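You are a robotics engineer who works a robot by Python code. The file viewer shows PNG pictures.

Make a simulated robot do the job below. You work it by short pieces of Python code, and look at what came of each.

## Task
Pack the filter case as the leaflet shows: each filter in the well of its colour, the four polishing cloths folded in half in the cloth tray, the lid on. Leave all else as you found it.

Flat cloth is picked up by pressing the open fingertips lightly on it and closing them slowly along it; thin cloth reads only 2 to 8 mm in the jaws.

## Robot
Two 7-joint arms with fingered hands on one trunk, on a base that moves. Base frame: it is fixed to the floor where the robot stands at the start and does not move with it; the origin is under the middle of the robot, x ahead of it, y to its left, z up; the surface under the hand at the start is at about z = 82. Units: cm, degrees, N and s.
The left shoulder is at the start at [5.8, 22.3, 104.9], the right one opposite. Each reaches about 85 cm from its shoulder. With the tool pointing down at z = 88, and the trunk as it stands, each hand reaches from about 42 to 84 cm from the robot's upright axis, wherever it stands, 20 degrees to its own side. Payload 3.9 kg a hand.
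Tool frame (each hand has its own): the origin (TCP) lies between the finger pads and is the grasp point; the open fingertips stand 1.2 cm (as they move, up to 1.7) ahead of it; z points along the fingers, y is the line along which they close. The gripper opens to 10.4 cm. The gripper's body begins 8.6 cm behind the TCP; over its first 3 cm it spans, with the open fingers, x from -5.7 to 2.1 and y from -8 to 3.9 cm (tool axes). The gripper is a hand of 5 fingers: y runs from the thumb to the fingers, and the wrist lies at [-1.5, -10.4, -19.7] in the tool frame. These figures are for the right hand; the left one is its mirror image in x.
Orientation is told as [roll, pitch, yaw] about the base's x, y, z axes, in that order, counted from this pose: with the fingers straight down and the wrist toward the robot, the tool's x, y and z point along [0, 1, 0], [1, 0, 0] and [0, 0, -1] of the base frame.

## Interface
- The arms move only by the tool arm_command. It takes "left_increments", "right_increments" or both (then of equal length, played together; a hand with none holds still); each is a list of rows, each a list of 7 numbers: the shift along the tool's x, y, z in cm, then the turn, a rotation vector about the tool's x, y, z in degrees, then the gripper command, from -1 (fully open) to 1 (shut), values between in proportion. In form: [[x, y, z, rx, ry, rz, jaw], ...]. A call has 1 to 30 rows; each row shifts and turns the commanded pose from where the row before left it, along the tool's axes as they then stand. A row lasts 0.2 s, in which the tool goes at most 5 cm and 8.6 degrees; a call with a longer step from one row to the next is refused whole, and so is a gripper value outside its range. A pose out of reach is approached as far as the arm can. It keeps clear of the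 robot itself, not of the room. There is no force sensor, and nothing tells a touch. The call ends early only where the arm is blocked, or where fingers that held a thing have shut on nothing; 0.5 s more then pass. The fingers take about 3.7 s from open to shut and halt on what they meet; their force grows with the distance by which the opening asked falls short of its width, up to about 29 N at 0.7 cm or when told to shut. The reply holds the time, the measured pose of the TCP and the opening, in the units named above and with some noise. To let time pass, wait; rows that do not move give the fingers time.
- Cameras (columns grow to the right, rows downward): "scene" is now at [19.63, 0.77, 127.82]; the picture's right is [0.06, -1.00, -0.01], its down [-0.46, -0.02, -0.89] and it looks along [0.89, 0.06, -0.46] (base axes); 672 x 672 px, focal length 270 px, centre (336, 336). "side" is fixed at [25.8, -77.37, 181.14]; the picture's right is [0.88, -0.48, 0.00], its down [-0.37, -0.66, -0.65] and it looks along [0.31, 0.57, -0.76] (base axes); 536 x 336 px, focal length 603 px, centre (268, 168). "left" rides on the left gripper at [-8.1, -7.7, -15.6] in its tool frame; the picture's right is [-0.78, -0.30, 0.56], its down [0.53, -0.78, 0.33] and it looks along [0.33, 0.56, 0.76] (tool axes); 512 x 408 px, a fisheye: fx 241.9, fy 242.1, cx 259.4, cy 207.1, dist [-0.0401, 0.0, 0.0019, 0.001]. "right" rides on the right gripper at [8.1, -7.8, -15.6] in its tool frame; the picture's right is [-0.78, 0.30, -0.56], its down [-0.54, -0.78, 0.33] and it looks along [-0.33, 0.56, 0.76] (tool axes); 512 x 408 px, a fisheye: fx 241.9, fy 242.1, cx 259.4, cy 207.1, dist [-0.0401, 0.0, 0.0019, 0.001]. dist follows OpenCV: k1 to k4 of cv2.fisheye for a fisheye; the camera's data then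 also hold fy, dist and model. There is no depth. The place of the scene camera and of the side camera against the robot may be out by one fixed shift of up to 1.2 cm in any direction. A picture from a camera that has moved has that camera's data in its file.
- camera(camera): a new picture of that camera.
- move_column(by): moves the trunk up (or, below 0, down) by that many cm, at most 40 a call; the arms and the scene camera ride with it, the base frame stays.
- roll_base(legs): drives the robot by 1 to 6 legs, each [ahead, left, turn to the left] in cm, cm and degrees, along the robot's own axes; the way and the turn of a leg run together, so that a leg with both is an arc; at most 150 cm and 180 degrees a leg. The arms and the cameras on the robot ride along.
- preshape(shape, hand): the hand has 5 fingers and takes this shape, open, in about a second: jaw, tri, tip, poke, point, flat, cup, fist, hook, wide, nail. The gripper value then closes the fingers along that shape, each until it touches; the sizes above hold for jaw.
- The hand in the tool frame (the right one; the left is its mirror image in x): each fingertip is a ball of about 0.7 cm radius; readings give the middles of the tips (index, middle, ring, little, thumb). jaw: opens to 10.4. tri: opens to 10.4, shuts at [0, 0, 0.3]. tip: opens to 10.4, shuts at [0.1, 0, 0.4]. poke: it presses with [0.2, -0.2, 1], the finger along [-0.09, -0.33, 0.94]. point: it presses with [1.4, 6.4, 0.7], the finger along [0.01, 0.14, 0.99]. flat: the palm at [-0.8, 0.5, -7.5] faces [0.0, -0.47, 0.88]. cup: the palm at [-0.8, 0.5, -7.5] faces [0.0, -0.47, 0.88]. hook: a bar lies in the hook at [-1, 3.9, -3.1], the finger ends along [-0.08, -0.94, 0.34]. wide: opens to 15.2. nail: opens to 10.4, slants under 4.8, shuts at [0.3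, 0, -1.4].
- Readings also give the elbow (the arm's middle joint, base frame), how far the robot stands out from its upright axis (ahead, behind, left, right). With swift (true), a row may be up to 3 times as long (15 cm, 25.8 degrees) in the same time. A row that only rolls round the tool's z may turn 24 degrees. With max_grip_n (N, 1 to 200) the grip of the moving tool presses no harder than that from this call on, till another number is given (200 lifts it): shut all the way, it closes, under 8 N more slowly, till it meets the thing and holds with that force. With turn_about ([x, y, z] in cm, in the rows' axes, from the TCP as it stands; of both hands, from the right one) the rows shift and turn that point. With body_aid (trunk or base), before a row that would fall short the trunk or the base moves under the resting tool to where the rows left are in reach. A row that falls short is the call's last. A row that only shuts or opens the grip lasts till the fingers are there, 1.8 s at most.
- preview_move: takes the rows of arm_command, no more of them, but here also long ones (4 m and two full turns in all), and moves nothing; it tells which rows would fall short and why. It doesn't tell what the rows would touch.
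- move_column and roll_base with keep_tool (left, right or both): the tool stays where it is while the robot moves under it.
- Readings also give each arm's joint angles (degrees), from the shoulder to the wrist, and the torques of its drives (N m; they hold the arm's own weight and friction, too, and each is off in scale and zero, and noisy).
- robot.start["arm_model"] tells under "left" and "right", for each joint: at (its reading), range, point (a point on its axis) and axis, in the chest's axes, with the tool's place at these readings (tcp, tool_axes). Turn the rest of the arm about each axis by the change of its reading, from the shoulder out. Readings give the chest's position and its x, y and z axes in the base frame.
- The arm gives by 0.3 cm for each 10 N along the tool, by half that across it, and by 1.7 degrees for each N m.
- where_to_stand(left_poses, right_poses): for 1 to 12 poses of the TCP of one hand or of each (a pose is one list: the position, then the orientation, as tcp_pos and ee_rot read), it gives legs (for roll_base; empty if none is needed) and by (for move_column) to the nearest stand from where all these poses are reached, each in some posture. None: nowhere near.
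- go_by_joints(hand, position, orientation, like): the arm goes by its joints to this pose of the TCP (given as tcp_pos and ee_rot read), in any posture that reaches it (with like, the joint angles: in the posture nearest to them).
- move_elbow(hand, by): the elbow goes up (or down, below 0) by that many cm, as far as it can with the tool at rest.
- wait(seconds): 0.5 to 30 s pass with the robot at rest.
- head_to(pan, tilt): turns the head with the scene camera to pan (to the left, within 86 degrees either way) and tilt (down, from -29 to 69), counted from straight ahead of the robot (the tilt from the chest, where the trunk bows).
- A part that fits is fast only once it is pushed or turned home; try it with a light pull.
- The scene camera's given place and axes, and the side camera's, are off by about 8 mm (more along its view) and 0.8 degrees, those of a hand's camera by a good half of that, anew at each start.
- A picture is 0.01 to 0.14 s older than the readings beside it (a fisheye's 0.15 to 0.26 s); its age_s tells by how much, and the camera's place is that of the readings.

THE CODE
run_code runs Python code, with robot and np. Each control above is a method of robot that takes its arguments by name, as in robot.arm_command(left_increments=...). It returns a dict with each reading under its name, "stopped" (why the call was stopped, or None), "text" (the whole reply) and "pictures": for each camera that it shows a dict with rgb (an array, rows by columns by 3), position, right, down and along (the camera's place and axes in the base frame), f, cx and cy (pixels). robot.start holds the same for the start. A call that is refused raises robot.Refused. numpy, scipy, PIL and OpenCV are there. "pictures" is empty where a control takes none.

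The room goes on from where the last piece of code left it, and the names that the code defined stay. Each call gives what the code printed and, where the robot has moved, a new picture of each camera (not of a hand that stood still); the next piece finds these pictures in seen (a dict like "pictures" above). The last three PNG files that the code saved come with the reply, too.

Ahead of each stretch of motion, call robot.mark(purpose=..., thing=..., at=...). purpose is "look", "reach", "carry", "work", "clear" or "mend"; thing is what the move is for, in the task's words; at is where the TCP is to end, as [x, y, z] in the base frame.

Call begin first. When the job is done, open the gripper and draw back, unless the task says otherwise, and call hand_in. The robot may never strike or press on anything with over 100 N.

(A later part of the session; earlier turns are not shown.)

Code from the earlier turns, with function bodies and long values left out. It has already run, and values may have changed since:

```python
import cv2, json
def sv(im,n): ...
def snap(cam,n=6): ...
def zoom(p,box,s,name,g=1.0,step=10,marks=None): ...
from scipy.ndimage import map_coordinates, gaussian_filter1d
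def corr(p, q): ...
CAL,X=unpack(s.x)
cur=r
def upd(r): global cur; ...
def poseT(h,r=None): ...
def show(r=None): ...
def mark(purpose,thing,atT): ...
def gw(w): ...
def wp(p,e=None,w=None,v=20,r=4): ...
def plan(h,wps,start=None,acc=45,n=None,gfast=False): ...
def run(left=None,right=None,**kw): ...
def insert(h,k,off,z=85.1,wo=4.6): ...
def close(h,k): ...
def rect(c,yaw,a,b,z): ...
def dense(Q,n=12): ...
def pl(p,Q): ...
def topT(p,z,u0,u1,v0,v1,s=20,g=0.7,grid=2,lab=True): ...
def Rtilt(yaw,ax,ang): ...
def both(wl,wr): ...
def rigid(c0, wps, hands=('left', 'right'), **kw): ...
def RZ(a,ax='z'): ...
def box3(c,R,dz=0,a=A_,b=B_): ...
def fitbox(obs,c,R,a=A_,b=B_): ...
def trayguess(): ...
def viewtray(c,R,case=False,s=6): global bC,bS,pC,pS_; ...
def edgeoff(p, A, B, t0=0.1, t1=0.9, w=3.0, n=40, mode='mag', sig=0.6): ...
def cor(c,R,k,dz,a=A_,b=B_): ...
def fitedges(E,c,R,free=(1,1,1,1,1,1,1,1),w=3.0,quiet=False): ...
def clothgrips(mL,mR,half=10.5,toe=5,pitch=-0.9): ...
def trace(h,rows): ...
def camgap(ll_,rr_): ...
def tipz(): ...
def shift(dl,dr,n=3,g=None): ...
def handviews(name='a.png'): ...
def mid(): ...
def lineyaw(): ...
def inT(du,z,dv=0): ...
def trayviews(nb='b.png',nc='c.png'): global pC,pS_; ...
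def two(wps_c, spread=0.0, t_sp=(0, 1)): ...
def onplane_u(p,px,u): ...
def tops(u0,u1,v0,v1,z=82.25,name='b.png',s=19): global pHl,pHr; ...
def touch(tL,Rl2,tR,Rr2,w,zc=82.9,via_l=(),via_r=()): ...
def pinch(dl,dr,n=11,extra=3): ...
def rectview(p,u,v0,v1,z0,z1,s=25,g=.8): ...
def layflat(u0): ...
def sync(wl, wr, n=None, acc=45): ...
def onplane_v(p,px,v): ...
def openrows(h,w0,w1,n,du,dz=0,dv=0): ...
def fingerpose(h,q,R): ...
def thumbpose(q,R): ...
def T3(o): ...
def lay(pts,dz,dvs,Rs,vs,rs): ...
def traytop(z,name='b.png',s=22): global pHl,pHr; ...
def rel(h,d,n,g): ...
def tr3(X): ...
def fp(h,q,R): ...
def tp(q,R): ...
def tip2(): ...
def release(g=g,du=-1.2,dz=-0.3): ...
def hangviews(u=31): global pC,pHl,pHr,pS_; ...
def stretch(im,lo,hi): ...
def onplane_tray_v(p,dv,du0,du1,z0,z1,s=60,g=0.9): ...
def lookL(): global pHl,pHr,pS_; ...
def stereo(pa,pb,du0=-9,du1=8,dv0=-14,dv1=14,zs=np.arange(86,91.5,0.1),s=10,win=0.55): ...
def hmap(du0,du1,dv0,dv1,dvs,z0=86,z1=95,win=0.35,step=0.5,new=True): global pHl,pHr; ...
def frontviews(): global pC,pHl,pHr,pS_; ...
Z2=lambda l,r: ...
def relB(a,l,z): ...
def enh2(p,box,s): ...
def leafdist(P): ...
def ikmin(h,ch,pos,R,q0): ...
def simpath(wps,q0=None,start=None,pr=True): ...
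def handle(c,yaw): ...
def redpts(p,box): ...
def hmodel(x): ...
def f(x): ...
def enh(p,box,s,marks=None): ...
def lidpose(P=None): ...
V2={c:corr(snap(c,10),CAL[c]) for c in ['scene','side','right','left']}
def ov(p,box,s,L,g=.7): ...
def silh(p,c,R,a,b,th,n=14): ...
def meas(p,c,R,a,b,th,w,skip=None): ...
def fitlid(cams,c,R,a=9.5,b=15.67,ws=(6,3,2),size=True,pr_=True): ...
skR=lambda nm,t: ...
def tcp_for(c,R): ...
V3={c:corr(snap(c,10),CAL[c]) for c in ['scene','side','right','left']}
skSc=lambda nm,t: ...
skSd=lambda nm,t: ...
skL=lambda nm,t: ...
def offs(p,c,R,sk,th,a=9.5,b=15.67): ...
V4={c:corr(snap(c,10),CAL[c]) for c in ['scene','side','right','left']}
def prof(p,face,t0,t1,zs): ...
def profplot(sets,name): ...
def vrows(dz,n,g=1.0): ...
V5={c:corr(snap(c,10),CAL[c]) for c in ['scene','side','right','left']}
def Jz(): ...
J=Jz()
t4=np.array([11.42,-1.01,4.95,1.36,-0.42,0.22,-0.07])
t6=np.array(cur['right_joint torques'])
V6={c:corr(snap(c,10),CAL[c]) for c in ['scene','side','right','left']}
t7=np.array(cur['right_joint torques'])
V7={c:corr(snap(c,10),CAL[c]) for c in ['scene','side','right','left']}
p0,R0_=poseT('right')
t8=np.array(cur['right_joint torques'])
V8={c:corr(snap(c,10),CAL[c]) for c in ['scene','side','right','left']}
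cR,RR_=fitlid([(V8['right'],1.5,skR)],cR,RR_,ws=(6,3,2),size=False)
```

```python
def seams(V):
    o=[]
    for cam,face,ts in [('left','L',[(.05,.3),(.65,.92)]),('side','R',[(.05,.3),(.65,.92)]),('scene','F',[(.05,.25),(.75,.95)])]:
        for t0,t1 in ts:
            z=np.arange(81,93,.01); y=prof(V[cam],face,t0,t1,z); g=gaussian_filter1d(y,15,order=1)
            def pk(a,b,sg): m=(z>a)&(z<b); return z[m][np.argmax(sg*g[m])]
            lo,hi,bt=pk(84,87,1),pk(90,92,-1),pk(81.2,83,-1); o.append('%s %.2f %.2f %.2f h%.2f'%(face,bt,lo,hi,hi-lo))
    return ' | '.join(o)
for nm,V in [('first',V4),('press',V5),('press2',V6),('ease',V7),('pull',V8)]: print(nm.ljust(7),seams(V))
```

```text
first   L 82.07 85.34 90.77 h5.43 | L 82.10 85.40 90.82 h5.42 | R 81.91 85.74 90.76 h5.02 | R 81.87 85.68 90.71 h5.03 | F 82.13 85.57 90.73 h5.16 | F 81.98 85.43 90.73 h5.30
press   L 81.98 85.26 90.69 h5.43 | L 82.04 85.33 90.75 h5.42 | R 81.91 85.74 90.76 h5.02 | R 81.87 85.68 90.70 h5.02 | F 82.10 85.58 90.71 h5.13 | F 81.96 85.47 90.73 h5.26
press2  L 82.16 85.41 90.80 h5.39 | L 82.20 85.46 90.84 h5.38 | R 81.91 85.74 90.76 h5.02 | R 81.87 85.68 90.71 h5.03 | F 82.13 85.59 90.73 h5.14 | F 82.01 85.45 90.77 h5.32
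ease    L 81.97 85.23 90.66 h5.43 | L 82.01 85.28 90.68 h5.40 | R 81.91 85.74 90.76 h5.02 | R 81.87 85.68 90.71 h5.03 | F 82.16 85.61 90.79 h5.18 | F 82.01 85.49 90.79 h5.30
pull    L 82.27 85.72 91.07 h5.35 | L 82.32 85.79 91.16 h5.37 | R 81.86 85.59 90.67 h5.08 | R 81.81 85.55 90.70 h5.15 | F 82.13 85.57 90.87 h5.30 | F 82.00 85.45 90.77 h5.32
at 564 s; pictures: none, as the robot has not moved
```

```python
p0,R0_=poseT('right')
mark('work','lid',p0+[0,.1,.35])
r=run(right=plan('right',[wp(p0+[0,.1,.35],None,v=1)],n=2)); show(); t9=np.array(cur['right_joint torques']); print(np.round(cur['right_fingertips'],2),t9,'force vs first touch',-(t9-t4)@J/(J@J))
V9={c:corr(snap(c,10),CAL[c]) for c in ['scene','side','right','left']}; PV9=poseT('right')
cR,RR_=fitlid([(V9['right'],1.5,skR)],cR,RR_,ws=(6,3,2),size=False)
for nm,V in [('first',V4),('zero',V8),('pull',V9)]: print(nm.ljust(7),seams(V))
profplot([('tray',V2),('hover',V3),('first',V4),('pull',V9)],'a.png')
sv(np.hstack([zoom(V['side'],(55,150,185,215),6,None,g=.7) for V in (V4,V9)]),'b.png')
sv(np.hstack([zoom(V['left'],(350,90,480,245),5,None,g=.7) for V in (V4,V9)]),'c.png')
```

```text
t 564.9 base [-11.02  38.35  -1.2 ] chest z 125.28
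  left [ 28.39  63.27 100.96] [ 0.   0.  -1.3] w 3.76 tip q [77.5, 72.6, -86.3, 134.5, 47.1, -70.8, 68.8] elb [  2.  91. 123.]
  right [33.79 30.45 93.42] [-0.2 -5.4  3. ] w 1.11 tri q [69.3, 34.0, -91.9, 116.3, 26.0, -79.8, 85.0] elb [ 16.  -1. 115.]
[[ 0.89  1.38  0.54]
 [-0.88  1.3   0.34]
 [-2.68 -0.39 -6.57]
 [-3.63 -0.58 -6.98]
 [ 0.04 -1.44  0.28]] [15.23 -1.13  7.41  2.4  -1.15  0.13  0.02] force vs first touch -7.747679142078656
lid [33.75 30.43 91.91] [ 0.5  -1.62  2.2 ] size 9.5 15.67
 cam 0 {'F': (14, np.float64(-0.1)), 'B': (7, np.float64(-0.0)), 'L': (9, np.float64(-0.0)), 'R': (4, np.float64(0.0))}
first   L 82.07 85.34 90.77 h5.43 | L 82.10 85.40 90.82 h5.42 | R 81.91 85.74 90.76 h5.02 | R 81.87 85.68 90.71 h5.03 | F 82.13 85.57 90.73 h5.16 | F 81.98 85.43 90.73 h5.30
zero    L 82.27 85.72 91.07 h5.35 | L 82.32 85.79 91.16 h5.37 | R 81.86 85.59 90.67 h5.08 | R 81.81 85.55 90.70 h5.15 | F 82.13 85.57 90.87 h5.30 | F 82.00 85.45 90.77 h5.32
pull    L 82.28 85.90 91.14 h5.24 | L 82.32 85.96 90.98 h5.02 | R 81.84 85.53 90.69 h5.16 | R 81.80 85.48 90.81 h5.33 | F 82.13 85.58 90.79 h5.21 | F 82.00 85.47 90.83 h5.36
at 565 s; pictures: scene, right, side, a.png, b.png, c.png
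```

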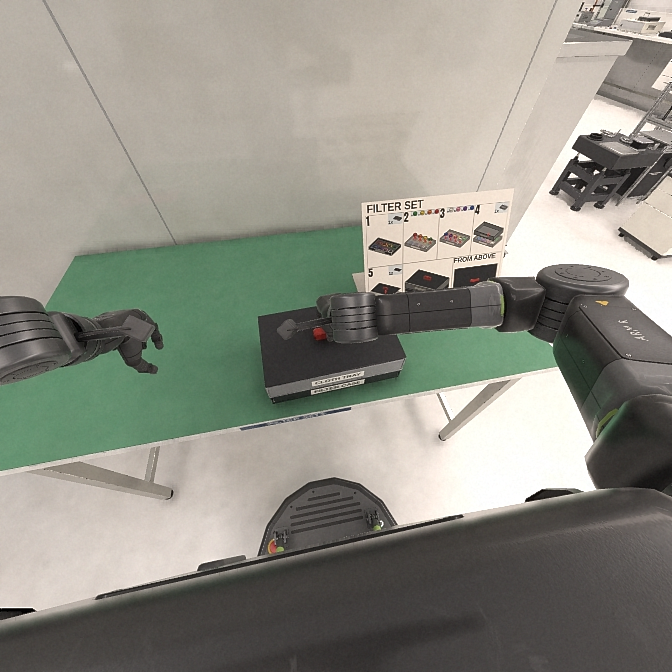

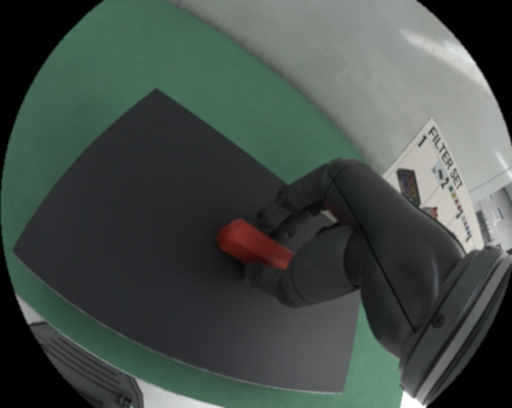

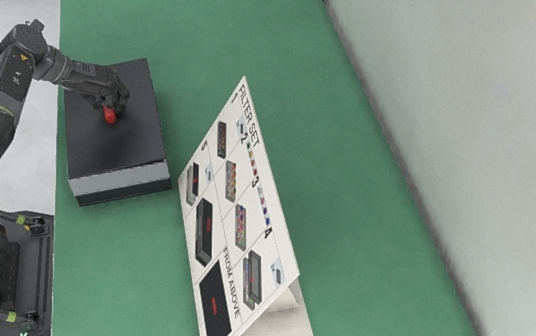

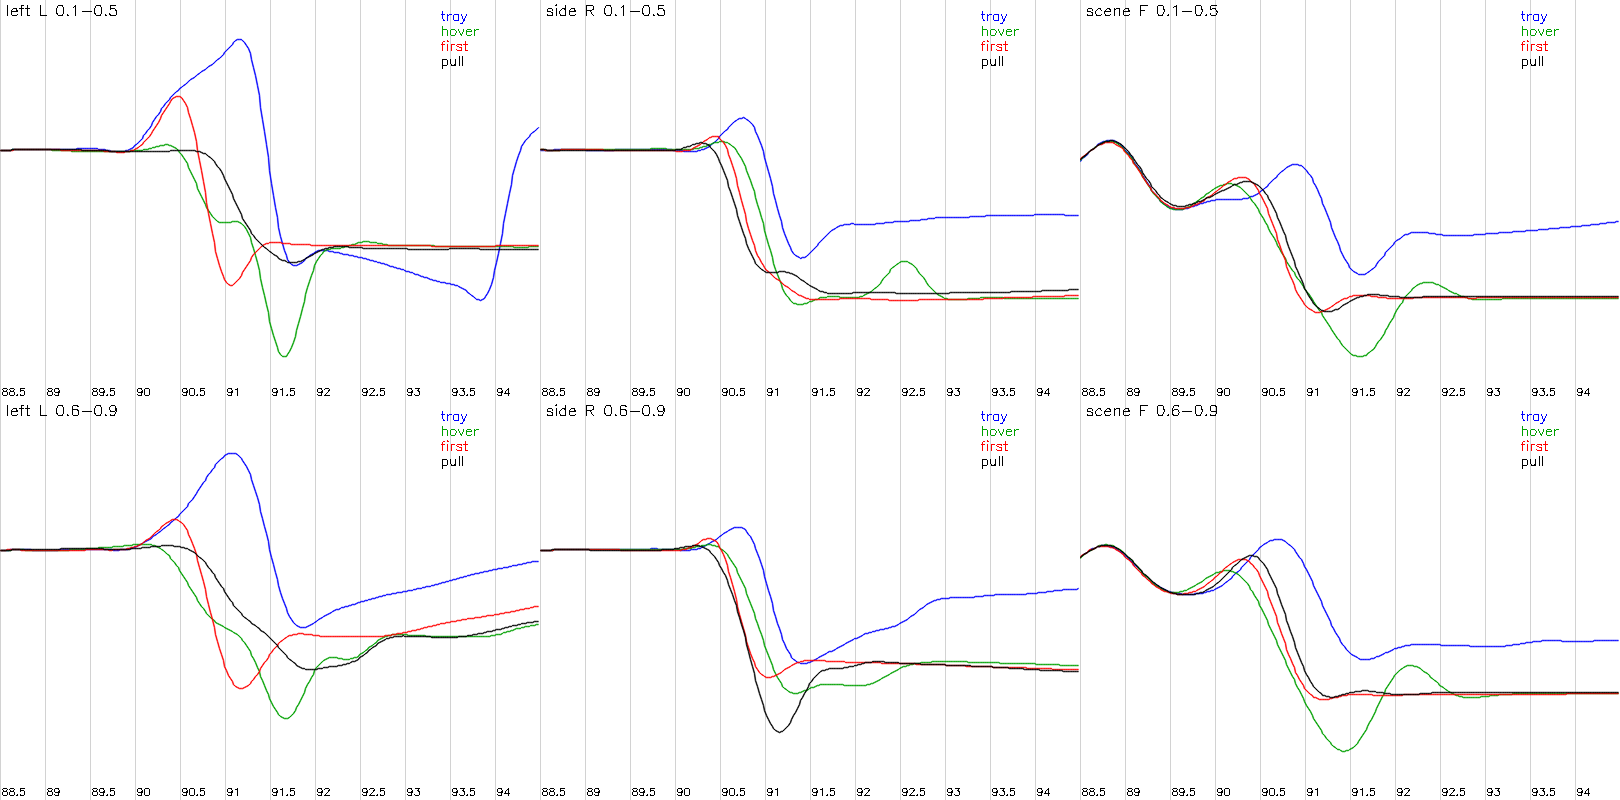

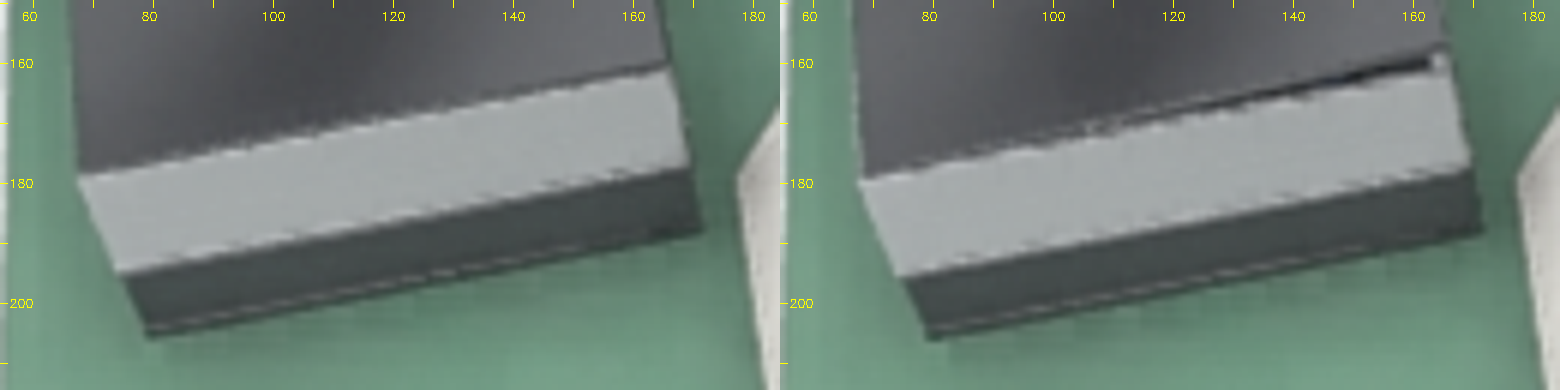

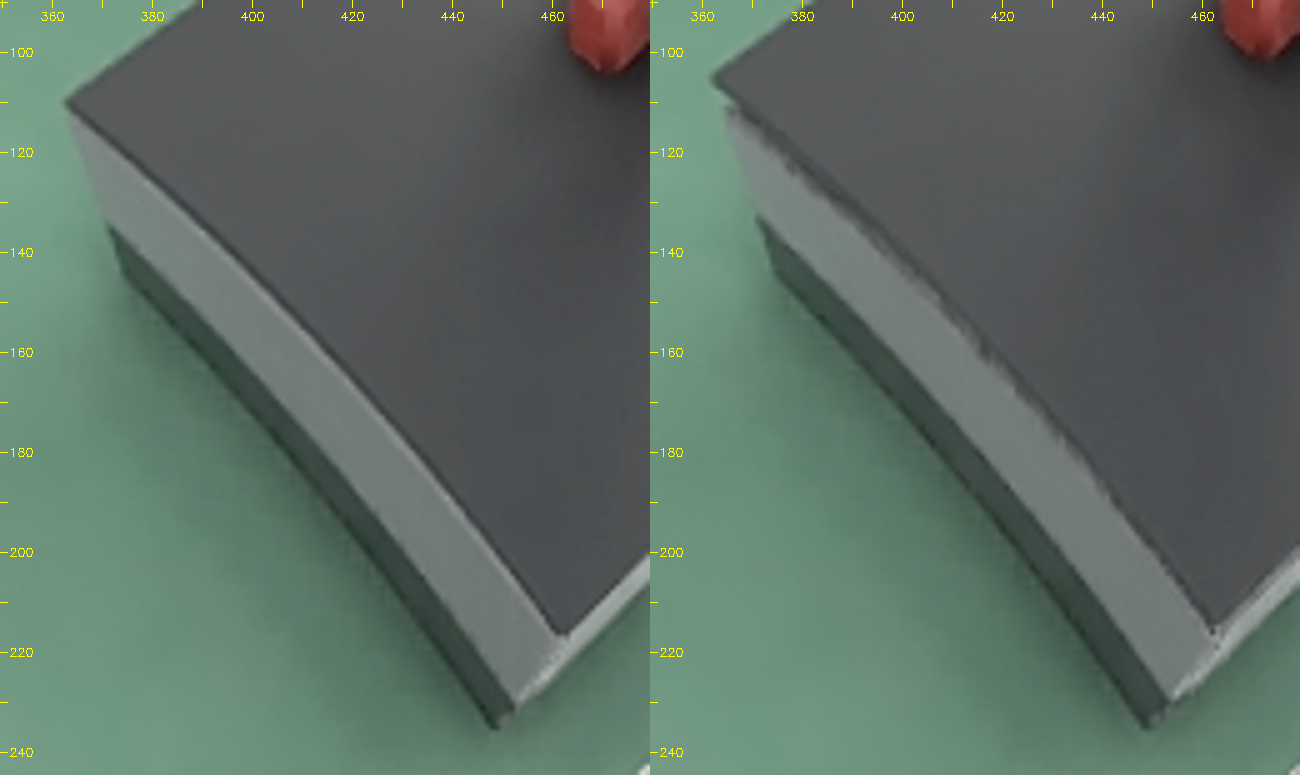

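```python
p0,R0_=poseT('right')
mark('work','lid',p0+[0,0,-.6])
r=run(right=plan('right',[wp(p0+[-.02,0,-1.0],(-0.3,-5.0,3.1),v=1.5)],n=4)); show(); t10=np.array(cur['right_joint torques']); print(np.round(cur['right_fingertips'],2),t10,'force',-(t10-t8)@J/(J@J))
V10={c:corr(snap(c,10),CAL[c]) for c in ['scene','side','right','left']}
cR,RR_=fitlid([(V10['right'],1.5,skR)],cR,RR_,ws=(6,3,2),size=False)
for nm,V in [('first',V4),('zero',V8),('again',V10)]: print(nm.ljust(7),seams(V))
profplot([('tray',V2),('hover',V3),('first',V4),('again',V10)],'a.png')
```

```text
t 565.9 base [-11.02  38.35  -1.2 ] chest z 125.25
  left [ 28.33  63.28 100.98] [ 0.   0.  -1.3] w 3.76 tip q [77.5, 72.6, -86.3, 134.5, 47.2, -70.8, 68.8] elb [  2.  91. 123.]
  right [33.77 30.5  92.8 ] [-0.1 -5.5  3. ] w 1.12 tri q [69.3, 33.8, -93.0, 115.7, 25.3, -78.9, 85.8] elb [ 16.  -1. 115.]
[[ 0.89  1.38  0.54]
 [-0.88  1.3   0.34]
 [-2.68 -0.39 -6.57]
 [-3.63 -0.58 -6.98]
 [ 0.04 -1.44  0.28]] [11.91 -0.69  5.41  1.73 -0.49  0.11 -0.08] force 5.72801518923159
lid [33.68 30.43 91.33] [0.24 0.39 2.71] size 9.5 15.67
 cam 0 {'F': (13, np.float64(0.0)), 'B': (7, np.float64(0.0)), 'L': (9, np.float64(0.0)), 'R': (4, np.float64(0.0))}
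first   L 82.07 85.34 90.77 h5.43 | L 82.10 85.40 90.82 h5.42 | R 81.91 85.74 90.76 h5.02 | R 81.87 85.68 90.71 h5.03 | F 82.13 85.57 90.73 h5.16 | F 81.98 85.43 90.73 h5.30
zero    L 82.27 85.72 91.07 h5.35 | L 82.32 85.79 91.16 h5.37 | R 81.86 85.59 90.67 h5.08 | R 81.81 85.55 90.70 h5.15 | F 82.13 85.57 90.87 h5.30 | F 82.00 85.45 90.77 h5.32
again   L 82.21 85.83 91.06 h5.23 | L 82.25 85.89 90.88 h4.99 | R 81.84 85.53 90.64 h5.11 | R 81.80 85.48 90.67 h5.19 | F 82.15 85.57 90.55 h4.98 | F 82.01 85.46 90.80 h5.34
at 566 s; pictures: scene, right, side, a.png
```

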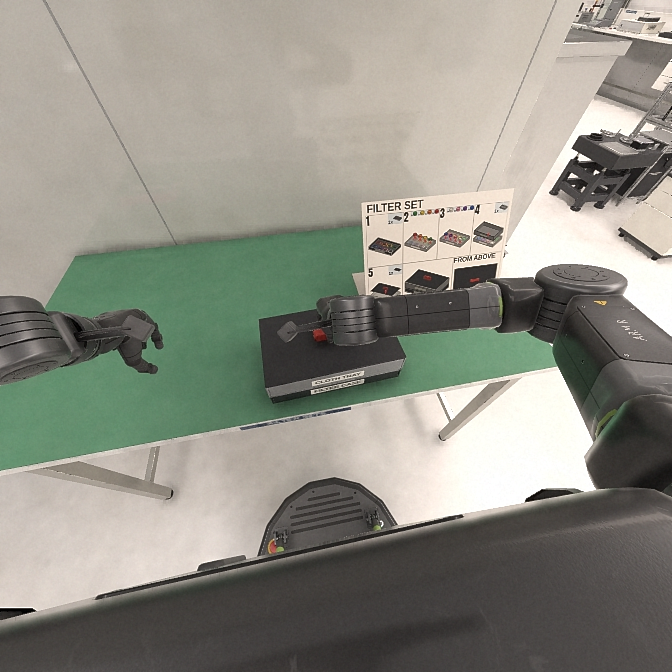

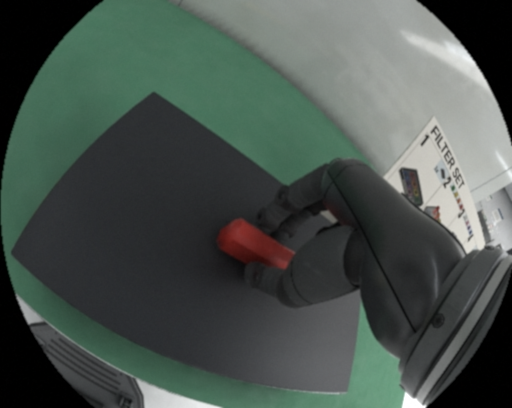

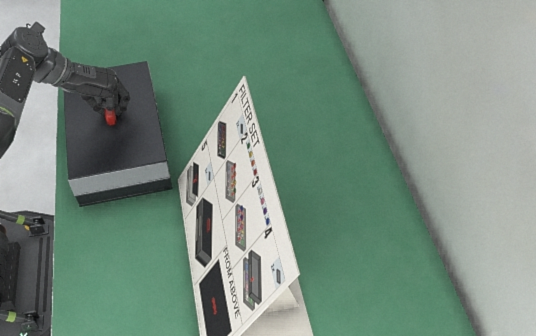

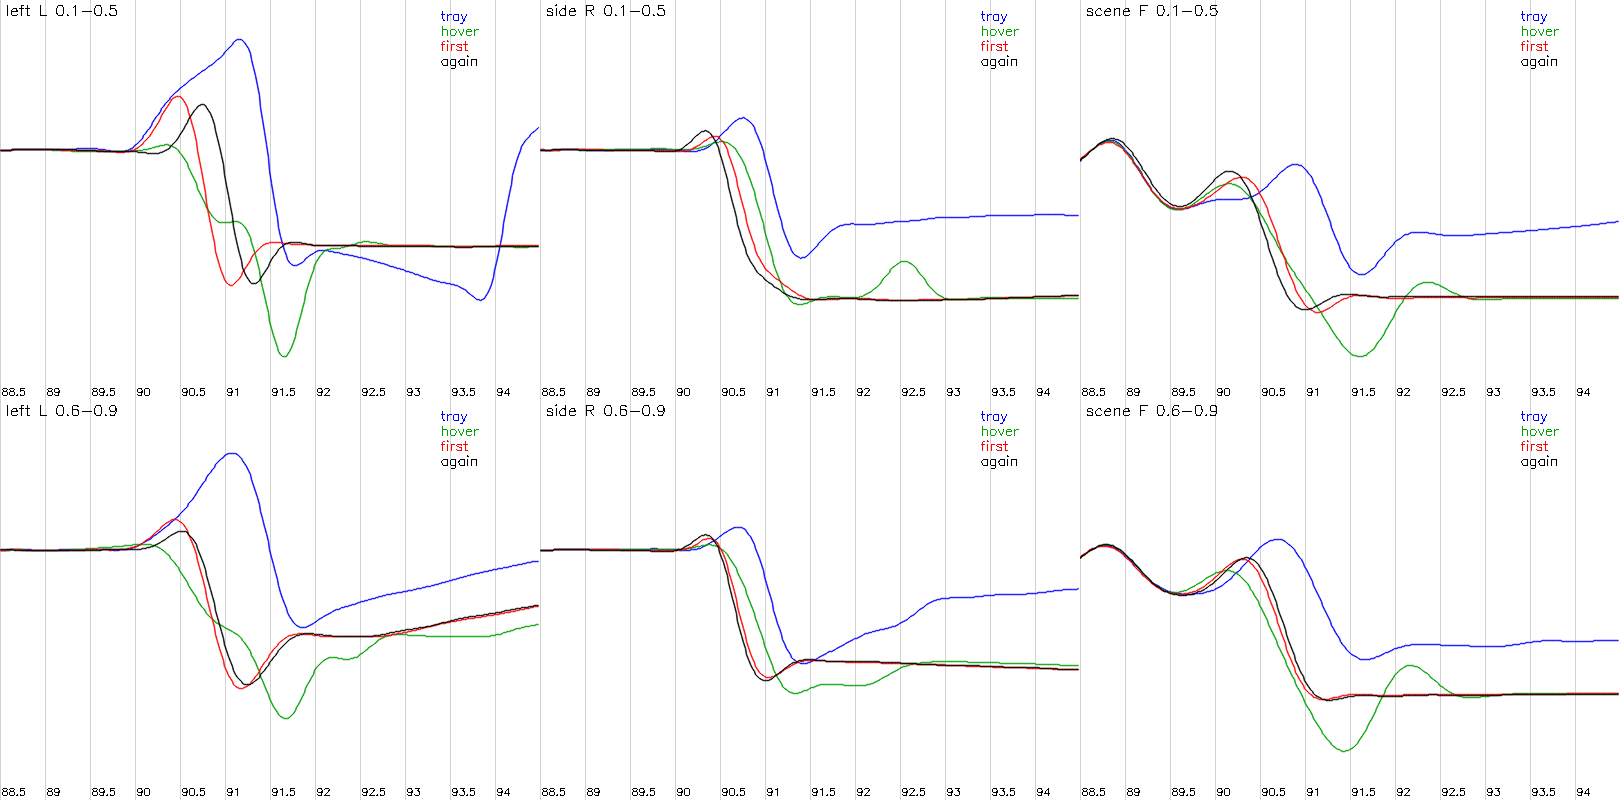

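```python
p0,R0_=poseT('right')
mark('work','lid',p0+[0,0,-.3])
r=run(right=vrows(-2.9,6)); show(); t11=np.array(cur['right_joint torques']); print(np.round(cur['right_fingertips'],2),t11,'force',-(t11-t8)@J/(J@J))
V11={c:corr(snap(c,10),CAL[c]) for c in ['scene','side','right','left']}
cR,RR_=fitlid([(V11['right'],1.5,skR)],cR,RR_,ws=(6,3,2),size=False)
for nm,V in [('again',V10),('50N',V11)]: print(nm.ljust(7),seams(V))
```

```text
STOPPED stopped in row 6 (right hand): the arm was blocked; the commanded pose is now the measured one
time_s: 568.0
left_tcp_pos: [45.85, 52.02, 100.95]
left_ee_rot: [0.0, 0.0, -18.5]
left_width: 3.76
left_shape: tip
left_fingertips: [[-0.06, 2.54, 0.38], [0.82, -0.39, -4.84], [2.54, -0.64, -5.59], [3.53, -0.82, -6.2], [0.04, -2.6, 0.3]]
left_joint angles: [77.6, 72.6, -86.3, 134.5, 47.2, -70.8, 68.8]
left_joint torques: [9.62, 3.25, 5.22, -0.28, -0.64, 0.35, 0.16]
left_elbow: [29.2, 86.1, 122.8]
right_tcp_pos: [41.76, 19.31, 92.73]
right_ee_rot: [0.7, -5.8, -14.2]
right_width: 1.19
right_shape: tri
right_fingertips: [[0.9, 1.25, 0.48], [-0.88, 1.3, 0.34], [-2.68, -0.39, -6.57], [-3.63, -0.58,
t 568.0 base [-10.99  38.35  -1.1 ] chest z 125.21
  left [ 28.42  63.25 100.95] [ 0.   0.  -1.3] w 3.76 tip q [77.6, 72.6, -86.3, 134.5, 47.2, -70.8, 68.8] elb [  2.  91. 123.]
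  right [34.18 30.79 92.73] [ 0.7 -5.8  3. ] w 1.19 tri q [68.2, 33.8, -91.7, 115.3, 24.7, -78.2, 85.2] elb [ 16.  -1. 115.]
[[ 0.9   1.25  0.48]
 [-0.88  1.3   0.34]
 [-2.68 -0.39 -6.57]
 [-3.63 -0.58 -6.98]
 [-0.11 -1.6   0.36]] [11.25 -0.12  4.4   0.76 -0.64  0.23 -0.05] force 7.9104095984682505
lid [33.97 30.66 91.34] [0.04 0.05 2.2 ] size 9.5 15.67
 cam 0 {'F': (14, np.float64(-0.1)), 'B': (7, np.float64(0.0)), 'L': (9, np.float64(0.1)), 'R': (4, np.float64(0.1))}
again   L 82.21 85.83 91.06 h5.23 | L 82.25 85.89 90.88 h4.99 | R 81.84 85.53 90.64 h5.11 | R 81.80 85.48 90.67 h5.19 | F 82.15 85.57 90.55 h4.98 | F 82.01 85.46 90.80 h5.34
50N     L 82.23 85.61 90.37 h4.76 | L 82.30 85.68 90.45 h4.77 | R 81.85 85.66 90.87 h5.21 | R 81.80 85.61 90.84 h5.23 | F 82.15 86.10 91.33 h5.23 | F 82.04 85.96 91.27 h5.31
at 568 s; pictures: scene, right, side
```

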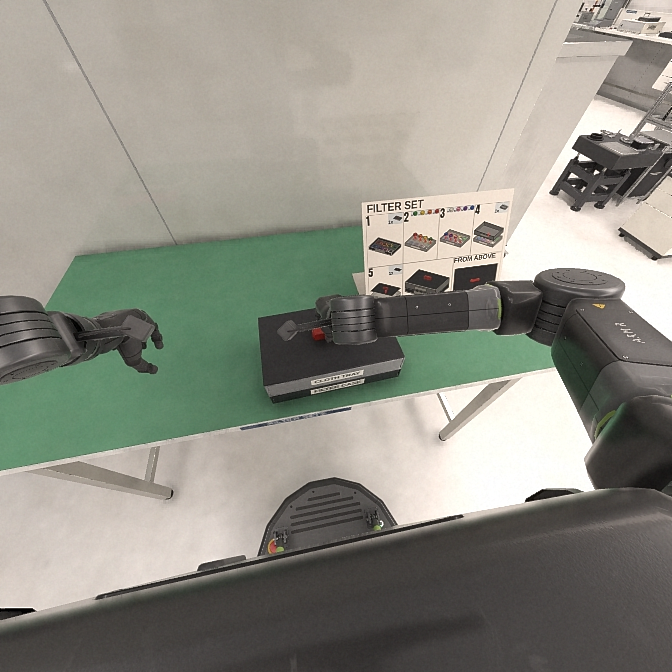

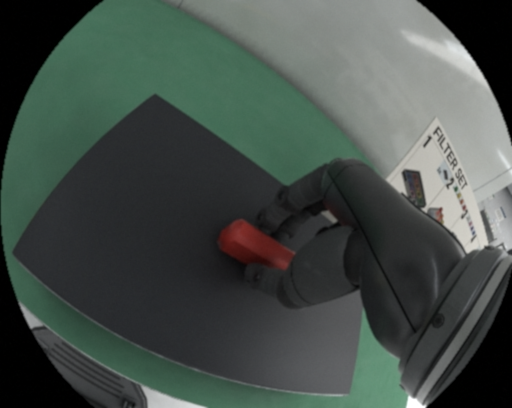

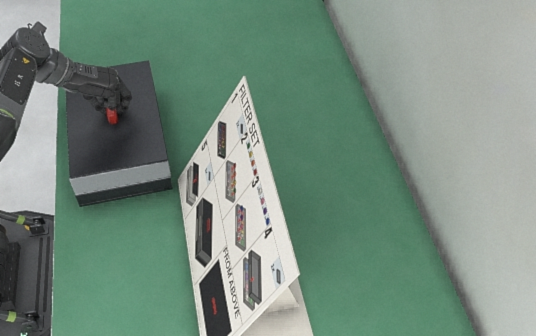

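```python
p0,R0_=poseT('right')
mark('clear','lid',(27,16,107))
d=R0_.T@np.array([0,0,.15])
r=run(right=[[*map(float,d),0,0,0,gw(3.5)],[0,0,0,0,0,0,gw(3.5)]]); print(cur['right_width'],poseT('right')[0].round(2))
if cur['right_width']<2.6: r=run(right=[[0,0,0,0,0,0,gw(3.5)]]); print(cur['right_width'])
p0,R0_=poseT('right')
rows=plan('right',[wp(p0+[0,0,5],None,w=4,v=12,r=3),wp((27,16,107),(0,0,3),w=10.4,v=18)])
r=run(right=rows,left=[[0,0,0,0,0,0,-1]]*len(rows)); show()
V12={c:corr(snap(c,10),CAL[c]) for c in ['scene','side','right','left']}
for nm,V in [('50N',V11),('free',V12)]: print(nm.ljust(7),seams(V))
sv(ov(V12['scene'],(245,180,525,420),4.5,[]),'a.png')
sv(np.hstack([ov(V12['left'],(350,30,512,245),4,[]),ov(V12['side'],(50,45,185,217),5,[])]),'b.png')
sv(ov(V12['right'],(0,0,512,408),2,[]),'c.png')
```

```text
2.65 [34.21 30.8  92.73]
t 572.1 base [-11.02  38.35  -1.2 ] chest z 125.18
  left [ 28.3   63.18 100.93] [ 0.1  0.  -1.3] w 9.96 tip q [77.5, 72.6, -86.3, 134.5, 47.1, -70.8, 68.8] elb [  2.  91. 123.]
  right [ 27.02  15.88 106.8 ] [-0.1  0.3  3.1] w 9.58 tri q [83.3, 66.0, -79.0, 136.3, 57.9, -80.4, 67.2] elb [  4. -14. 124.]
50N     L 82.23 85.61 90.37 h4.76 | L 82.30 85.68 90.45 h4.77 | R 81.85 85.66 90.87 h5.21 | R 81.80 85.61 90.84 h5.23 | F 82.15 86.10 91.33 h5.23 | F 82.04 85.96 91.27 h5.31
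free    L 82.20 85.44 90.20 h4.76 | L 82.19 85.46 90.24 h4.78 | R 81.87 85.69 90.90 h5.21 | R 81.83 85.65 90.85 h5.20 | F 82.21 85.90 91.19 h5.29 | F 82.11 85.78 91.13 h5.35
at 591 s; pictures: scene, right, left, side, a.png, b.png, c.png
```

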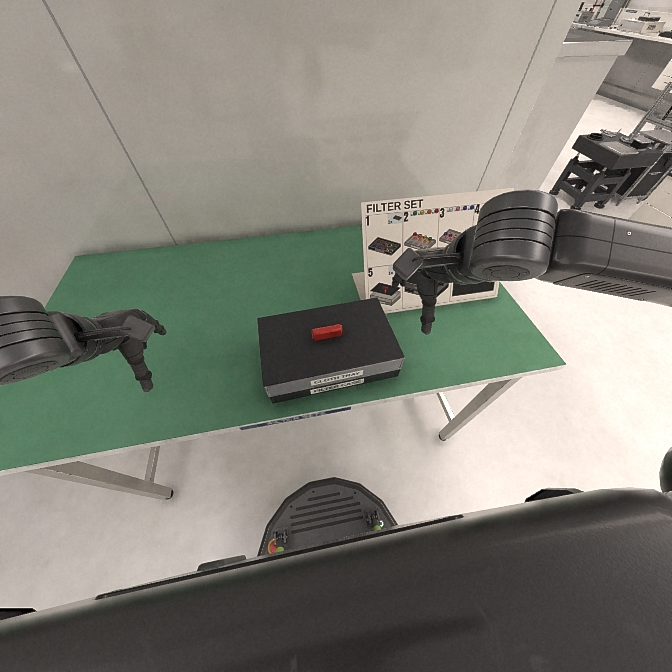

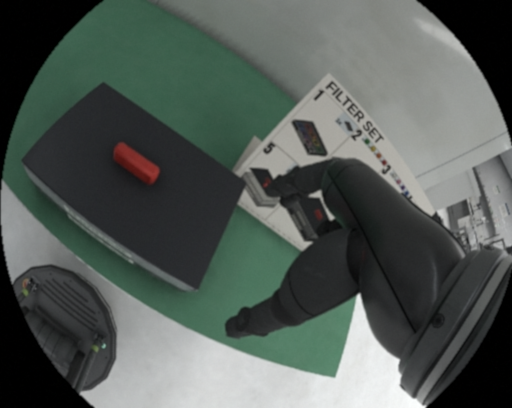

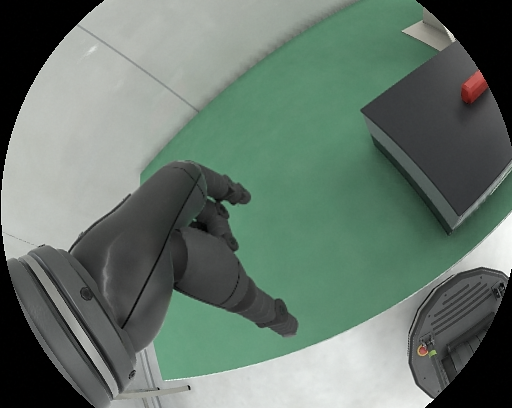

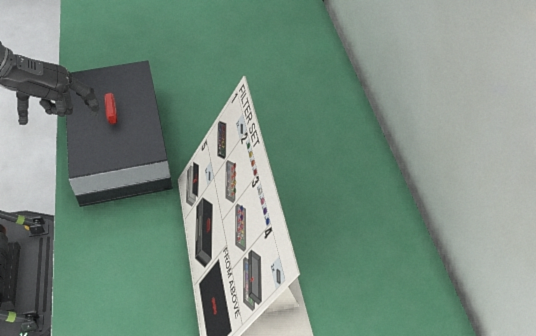

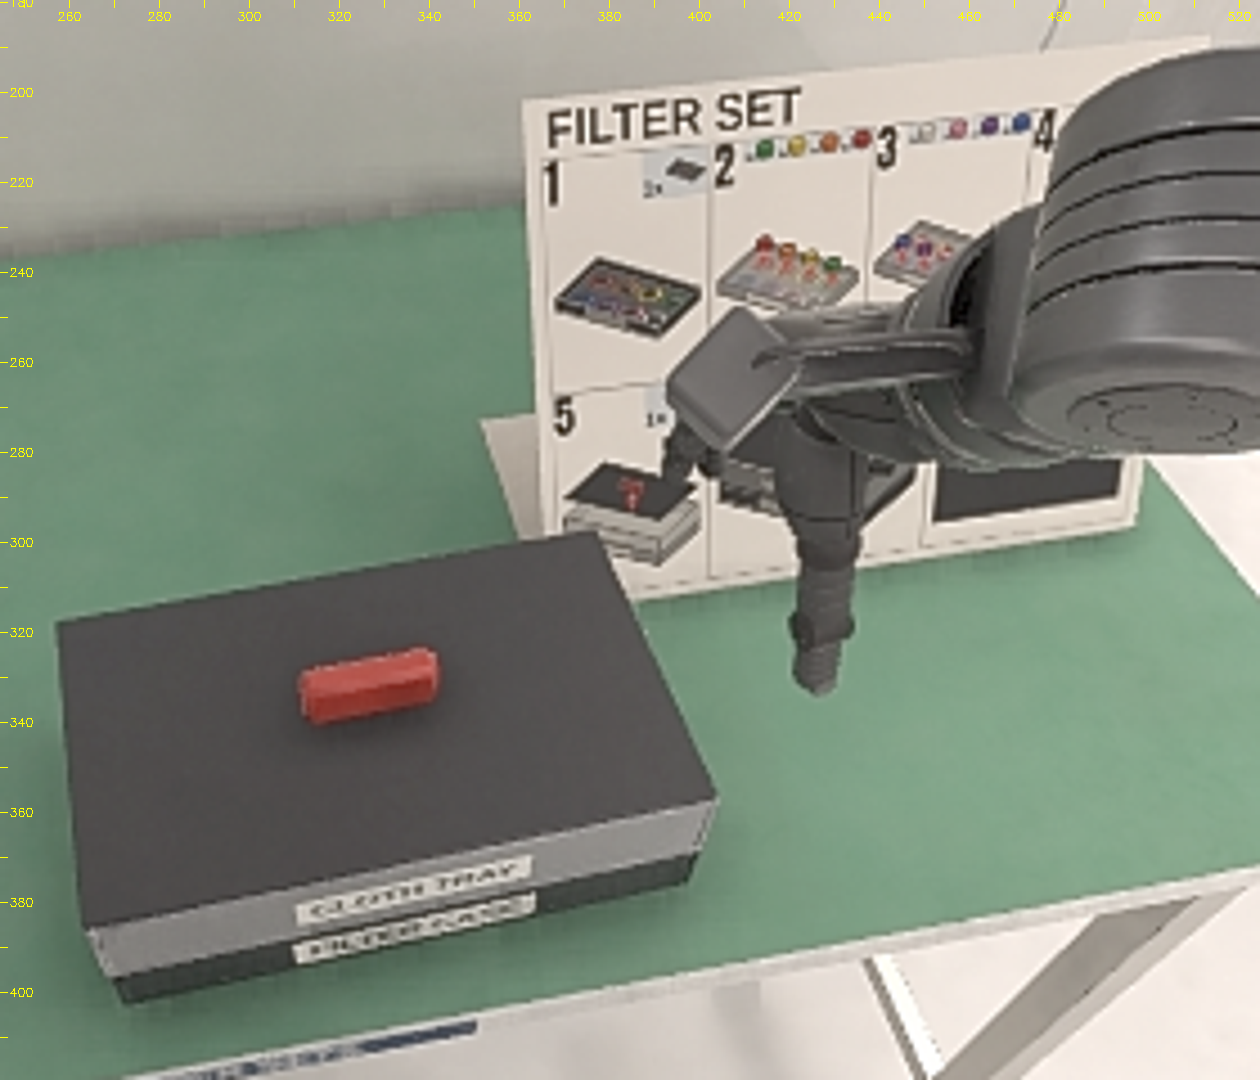

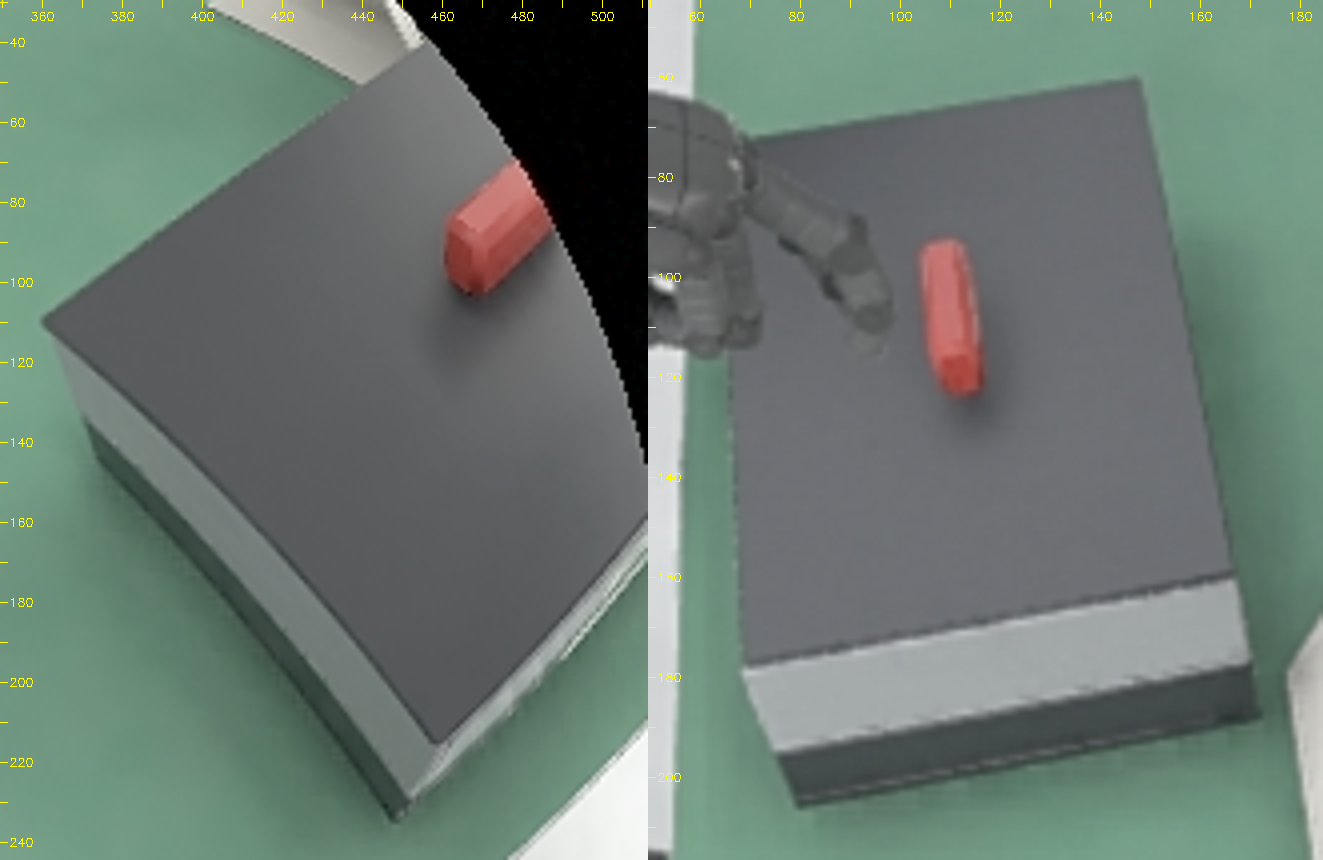

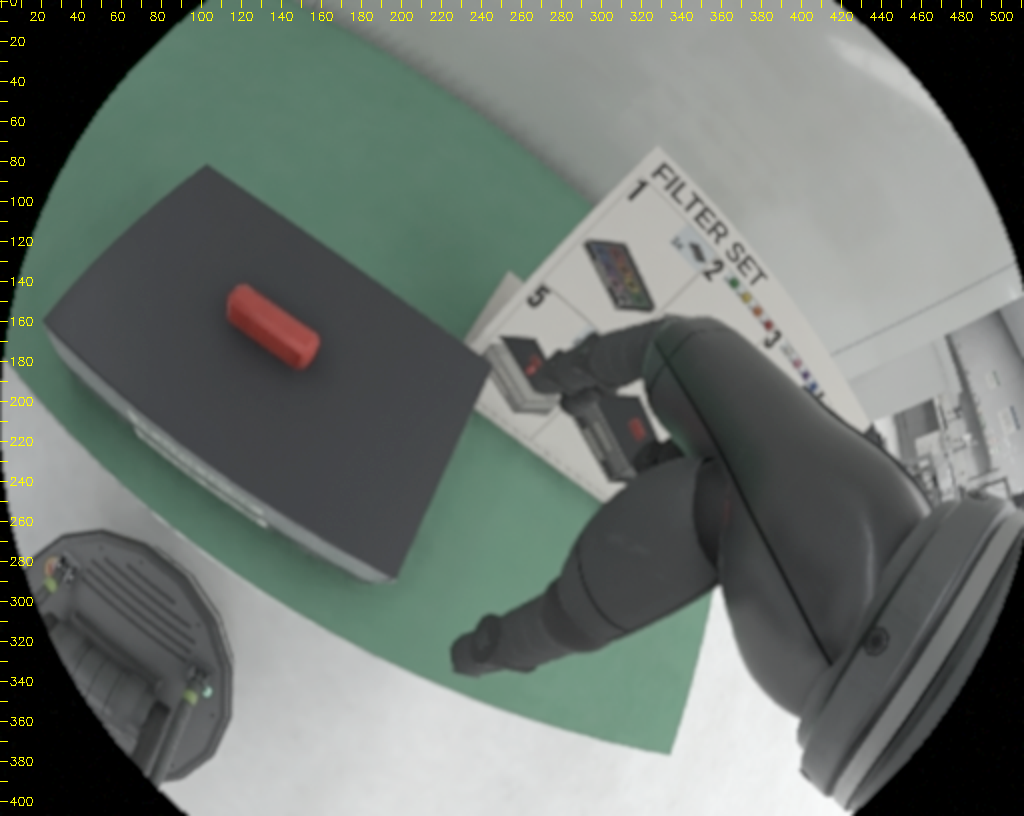

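```python
V13={c:corr(snap(c,6),CAL[c]) for c in ['scene','side','right','left']}
for nm,V in [('free',V12),('later',V13)]: print(nm.ljust(7),seams(V))
a=robot.start['pictures']['side']['rgb']; b_=V13['side']['rgb']
sv(cv2.resize(np.hstack([a,b_]),None,fx=1.5,fy=1.5,interpolation=cv2.INTER_CUBIC),'a.png')
ga,gb=[cv2.cvtColor(x,cv2.COLOR_RGB2GRAY).astype(np.float32)[90:330,195:295] for x in (a,b_)]
print('leaflet shift px',cv2.phaseCorrelate(ga,gb))
```

```text
free    L 82.20 85.44 90.20 h4.76 | L 82.19 85.46 90.24 h4.78 | R 81.87 85.69 90.90 h5.21 | R 81.83 85.65 90.85 h5.20 | F 82.21 85.90 91.19 h5.29 | F 82.11 85.78 91.13 h5.35
later   L 82.19 85.44 90.20 h4.76 | L 82.19 85.46 90.24 h4.78 | R 81.86 85.69 90.90 h5.21 | R 81.83 85.65 90.85 h5.20 | F 82.21 85.90 91.19 h5.29 | F 82.11 85.78 91.13 h5.35
leaflet shift px ((-0.09777364063828742, 0.09269796798608354), 0.8047451009750366)
at 603 s; pictures: a.png
```

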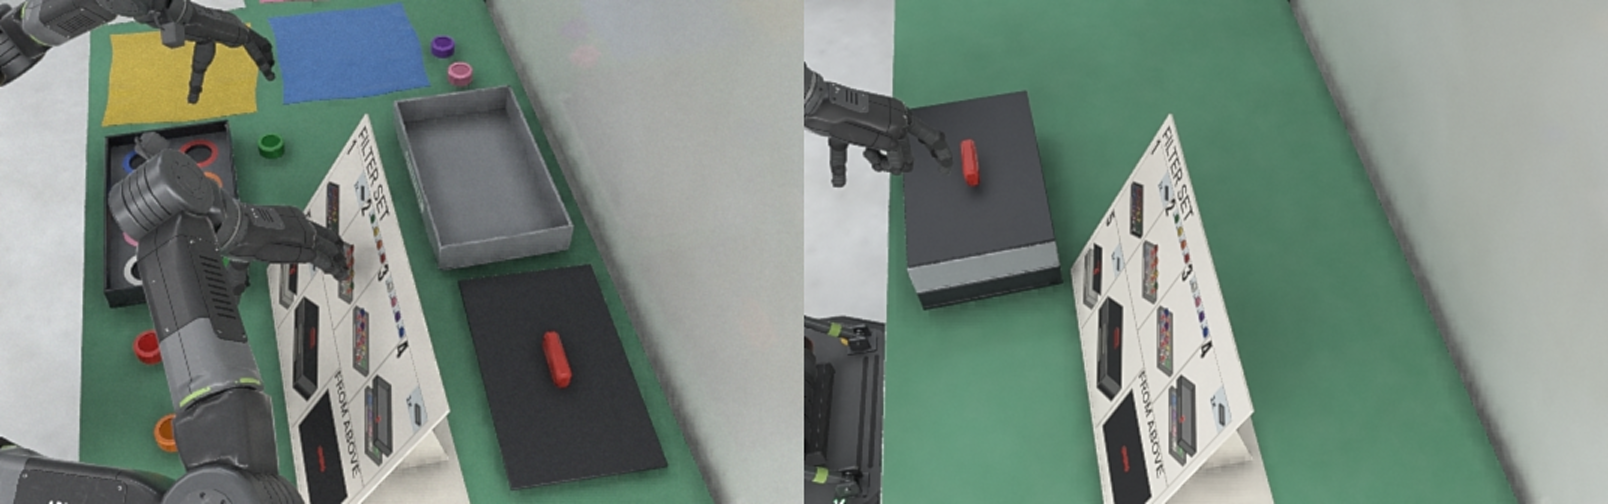

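```python
upd(robot.wait(seconds=1)); show()
V14={c:corr(snap(c,4),CAL[c]) for c in ['scene','side','right','left']}
print(seams(V14))
def df(c):
    a,b_=[V[c]['rgb'].astype(np.float32) for V in (V13,V14)]; b_*=a.mean()/b_.mean()
    return np.clip(128+6*cv2.GaussianBlur(b_-a,(0,0),.7),0,255).astype(np.uint8)
sv(np.vstack([np.hstack([df('left'),df('right')]),np.hstack([df('scene')[130:466,80:568],df('side')])]),'a.png')
```

```text
t 606.1 base [-11.02  38.35  -1.2 ] chest z 125.18
  left [ 28.3   63.19 100.93] [ 0.1  0.  -1.3] w 9.96 tip q [77.5, 72.6, -86.3, 134.5, 47.1, -70.8, 68.8] elb [  2.  91. 123.]
  right [ 27.03  15.88 106.77] [-0.1  0.3  3.1] w 9.58 tri q [83.3, 66.0, -79.0, 136.3, 57.8, -80.3, 67.2] elb [  4. -14. 124.]
L 82.19 85.44 90.21 h4.77 | L 82.19 85.47 90.24 h4.77 | R 81.87 85.69 90.90 h5.21 | R 81.83 85.65 90.85 h5.20 | F 82.21 85.90 91.19 h5.29 | F 82.11 85.78 91.12 h5.34
at 614 s; pictures: scene, side, a.png
```

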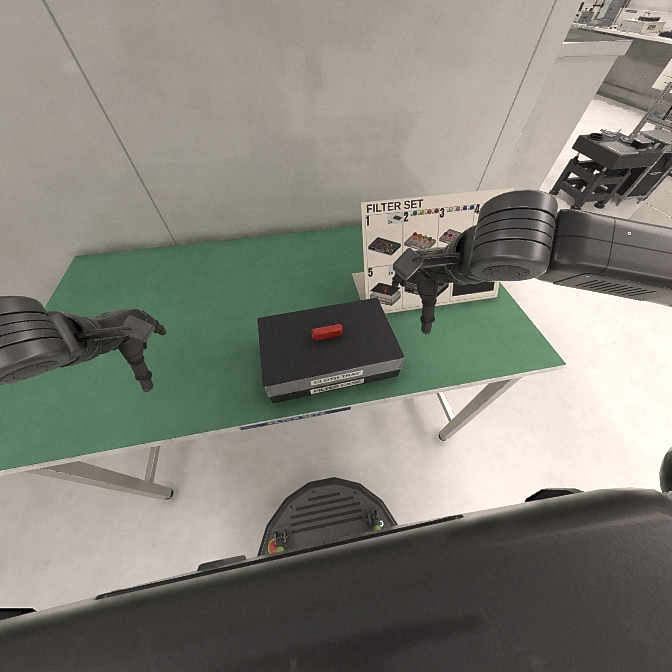

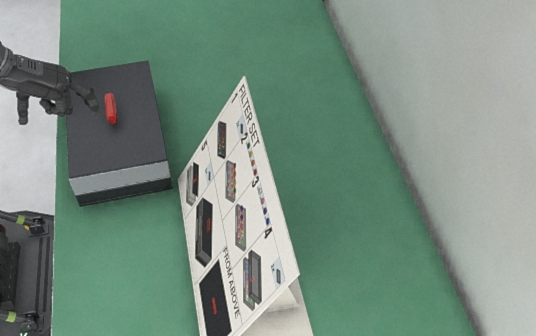

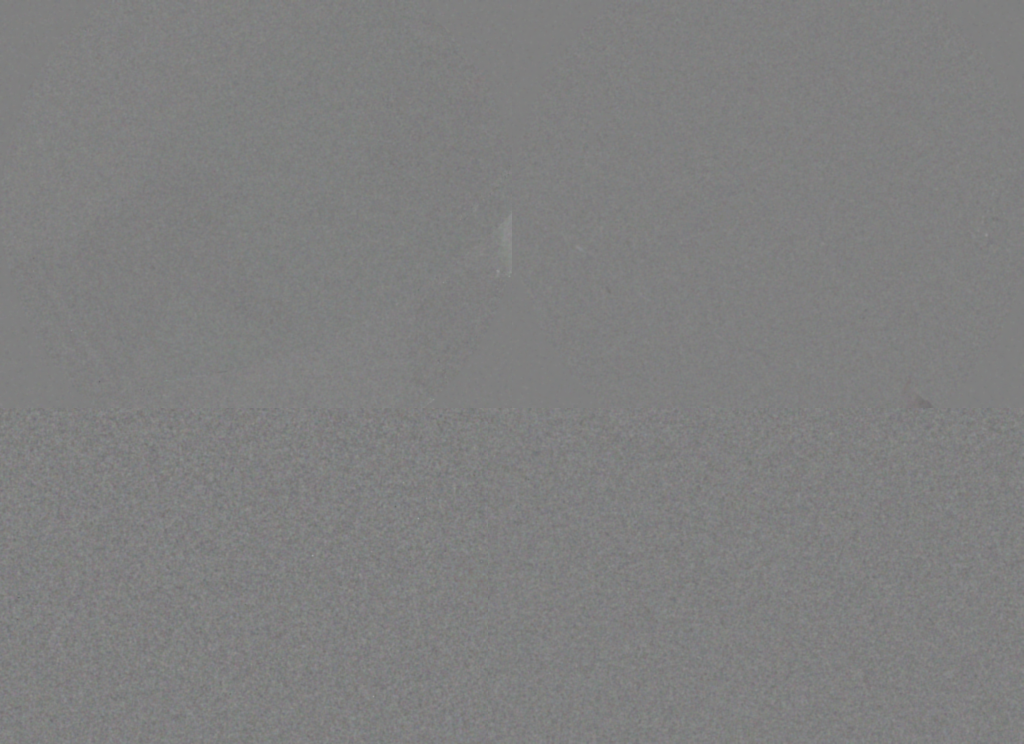

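```python
mark('clear','lid',(27,16,107))
r=run(right=[[0,0,0,0,0,0,-1]],left=[[0,0,0,0,0,0,-1]]); show()
V15={c:corr(snap(c,4),CAL[c]) for c in ['scene','side','left']}
print(seams(V15))
```

```text
t 614.8 base [-11.02  38.35  -1.2 ] chest z 125.18
  left [ 28.3   63.19 100.93] [ 0.1  0.  -1.3] w 9.96 tip q [77.5, 72.6, -86.3, 134.5, 47.1, -70.8, 68.8] elb [  2.  91. 123.]
  right [ 27.03  15.88 106.77] [-0.1  0.3  3.1] w 9.58 tri q [83.3, 66.0, -79.0, 136.3, 57.8, -80.3, 67.2] elb [  4. -14. 124.]
L 82.19 85.44 90.20 h4.76 | L 82.18 85.46 90.23 h4.77 | R 81.87 85.69 90.90 h5.21 | R 81.83 85.65 90.85 h5.20 | F 82.21 85.90 91.19 h5.29 | F 82.11 85.78 91.13 h5.35
at 621 s; pictures: scene, side
```

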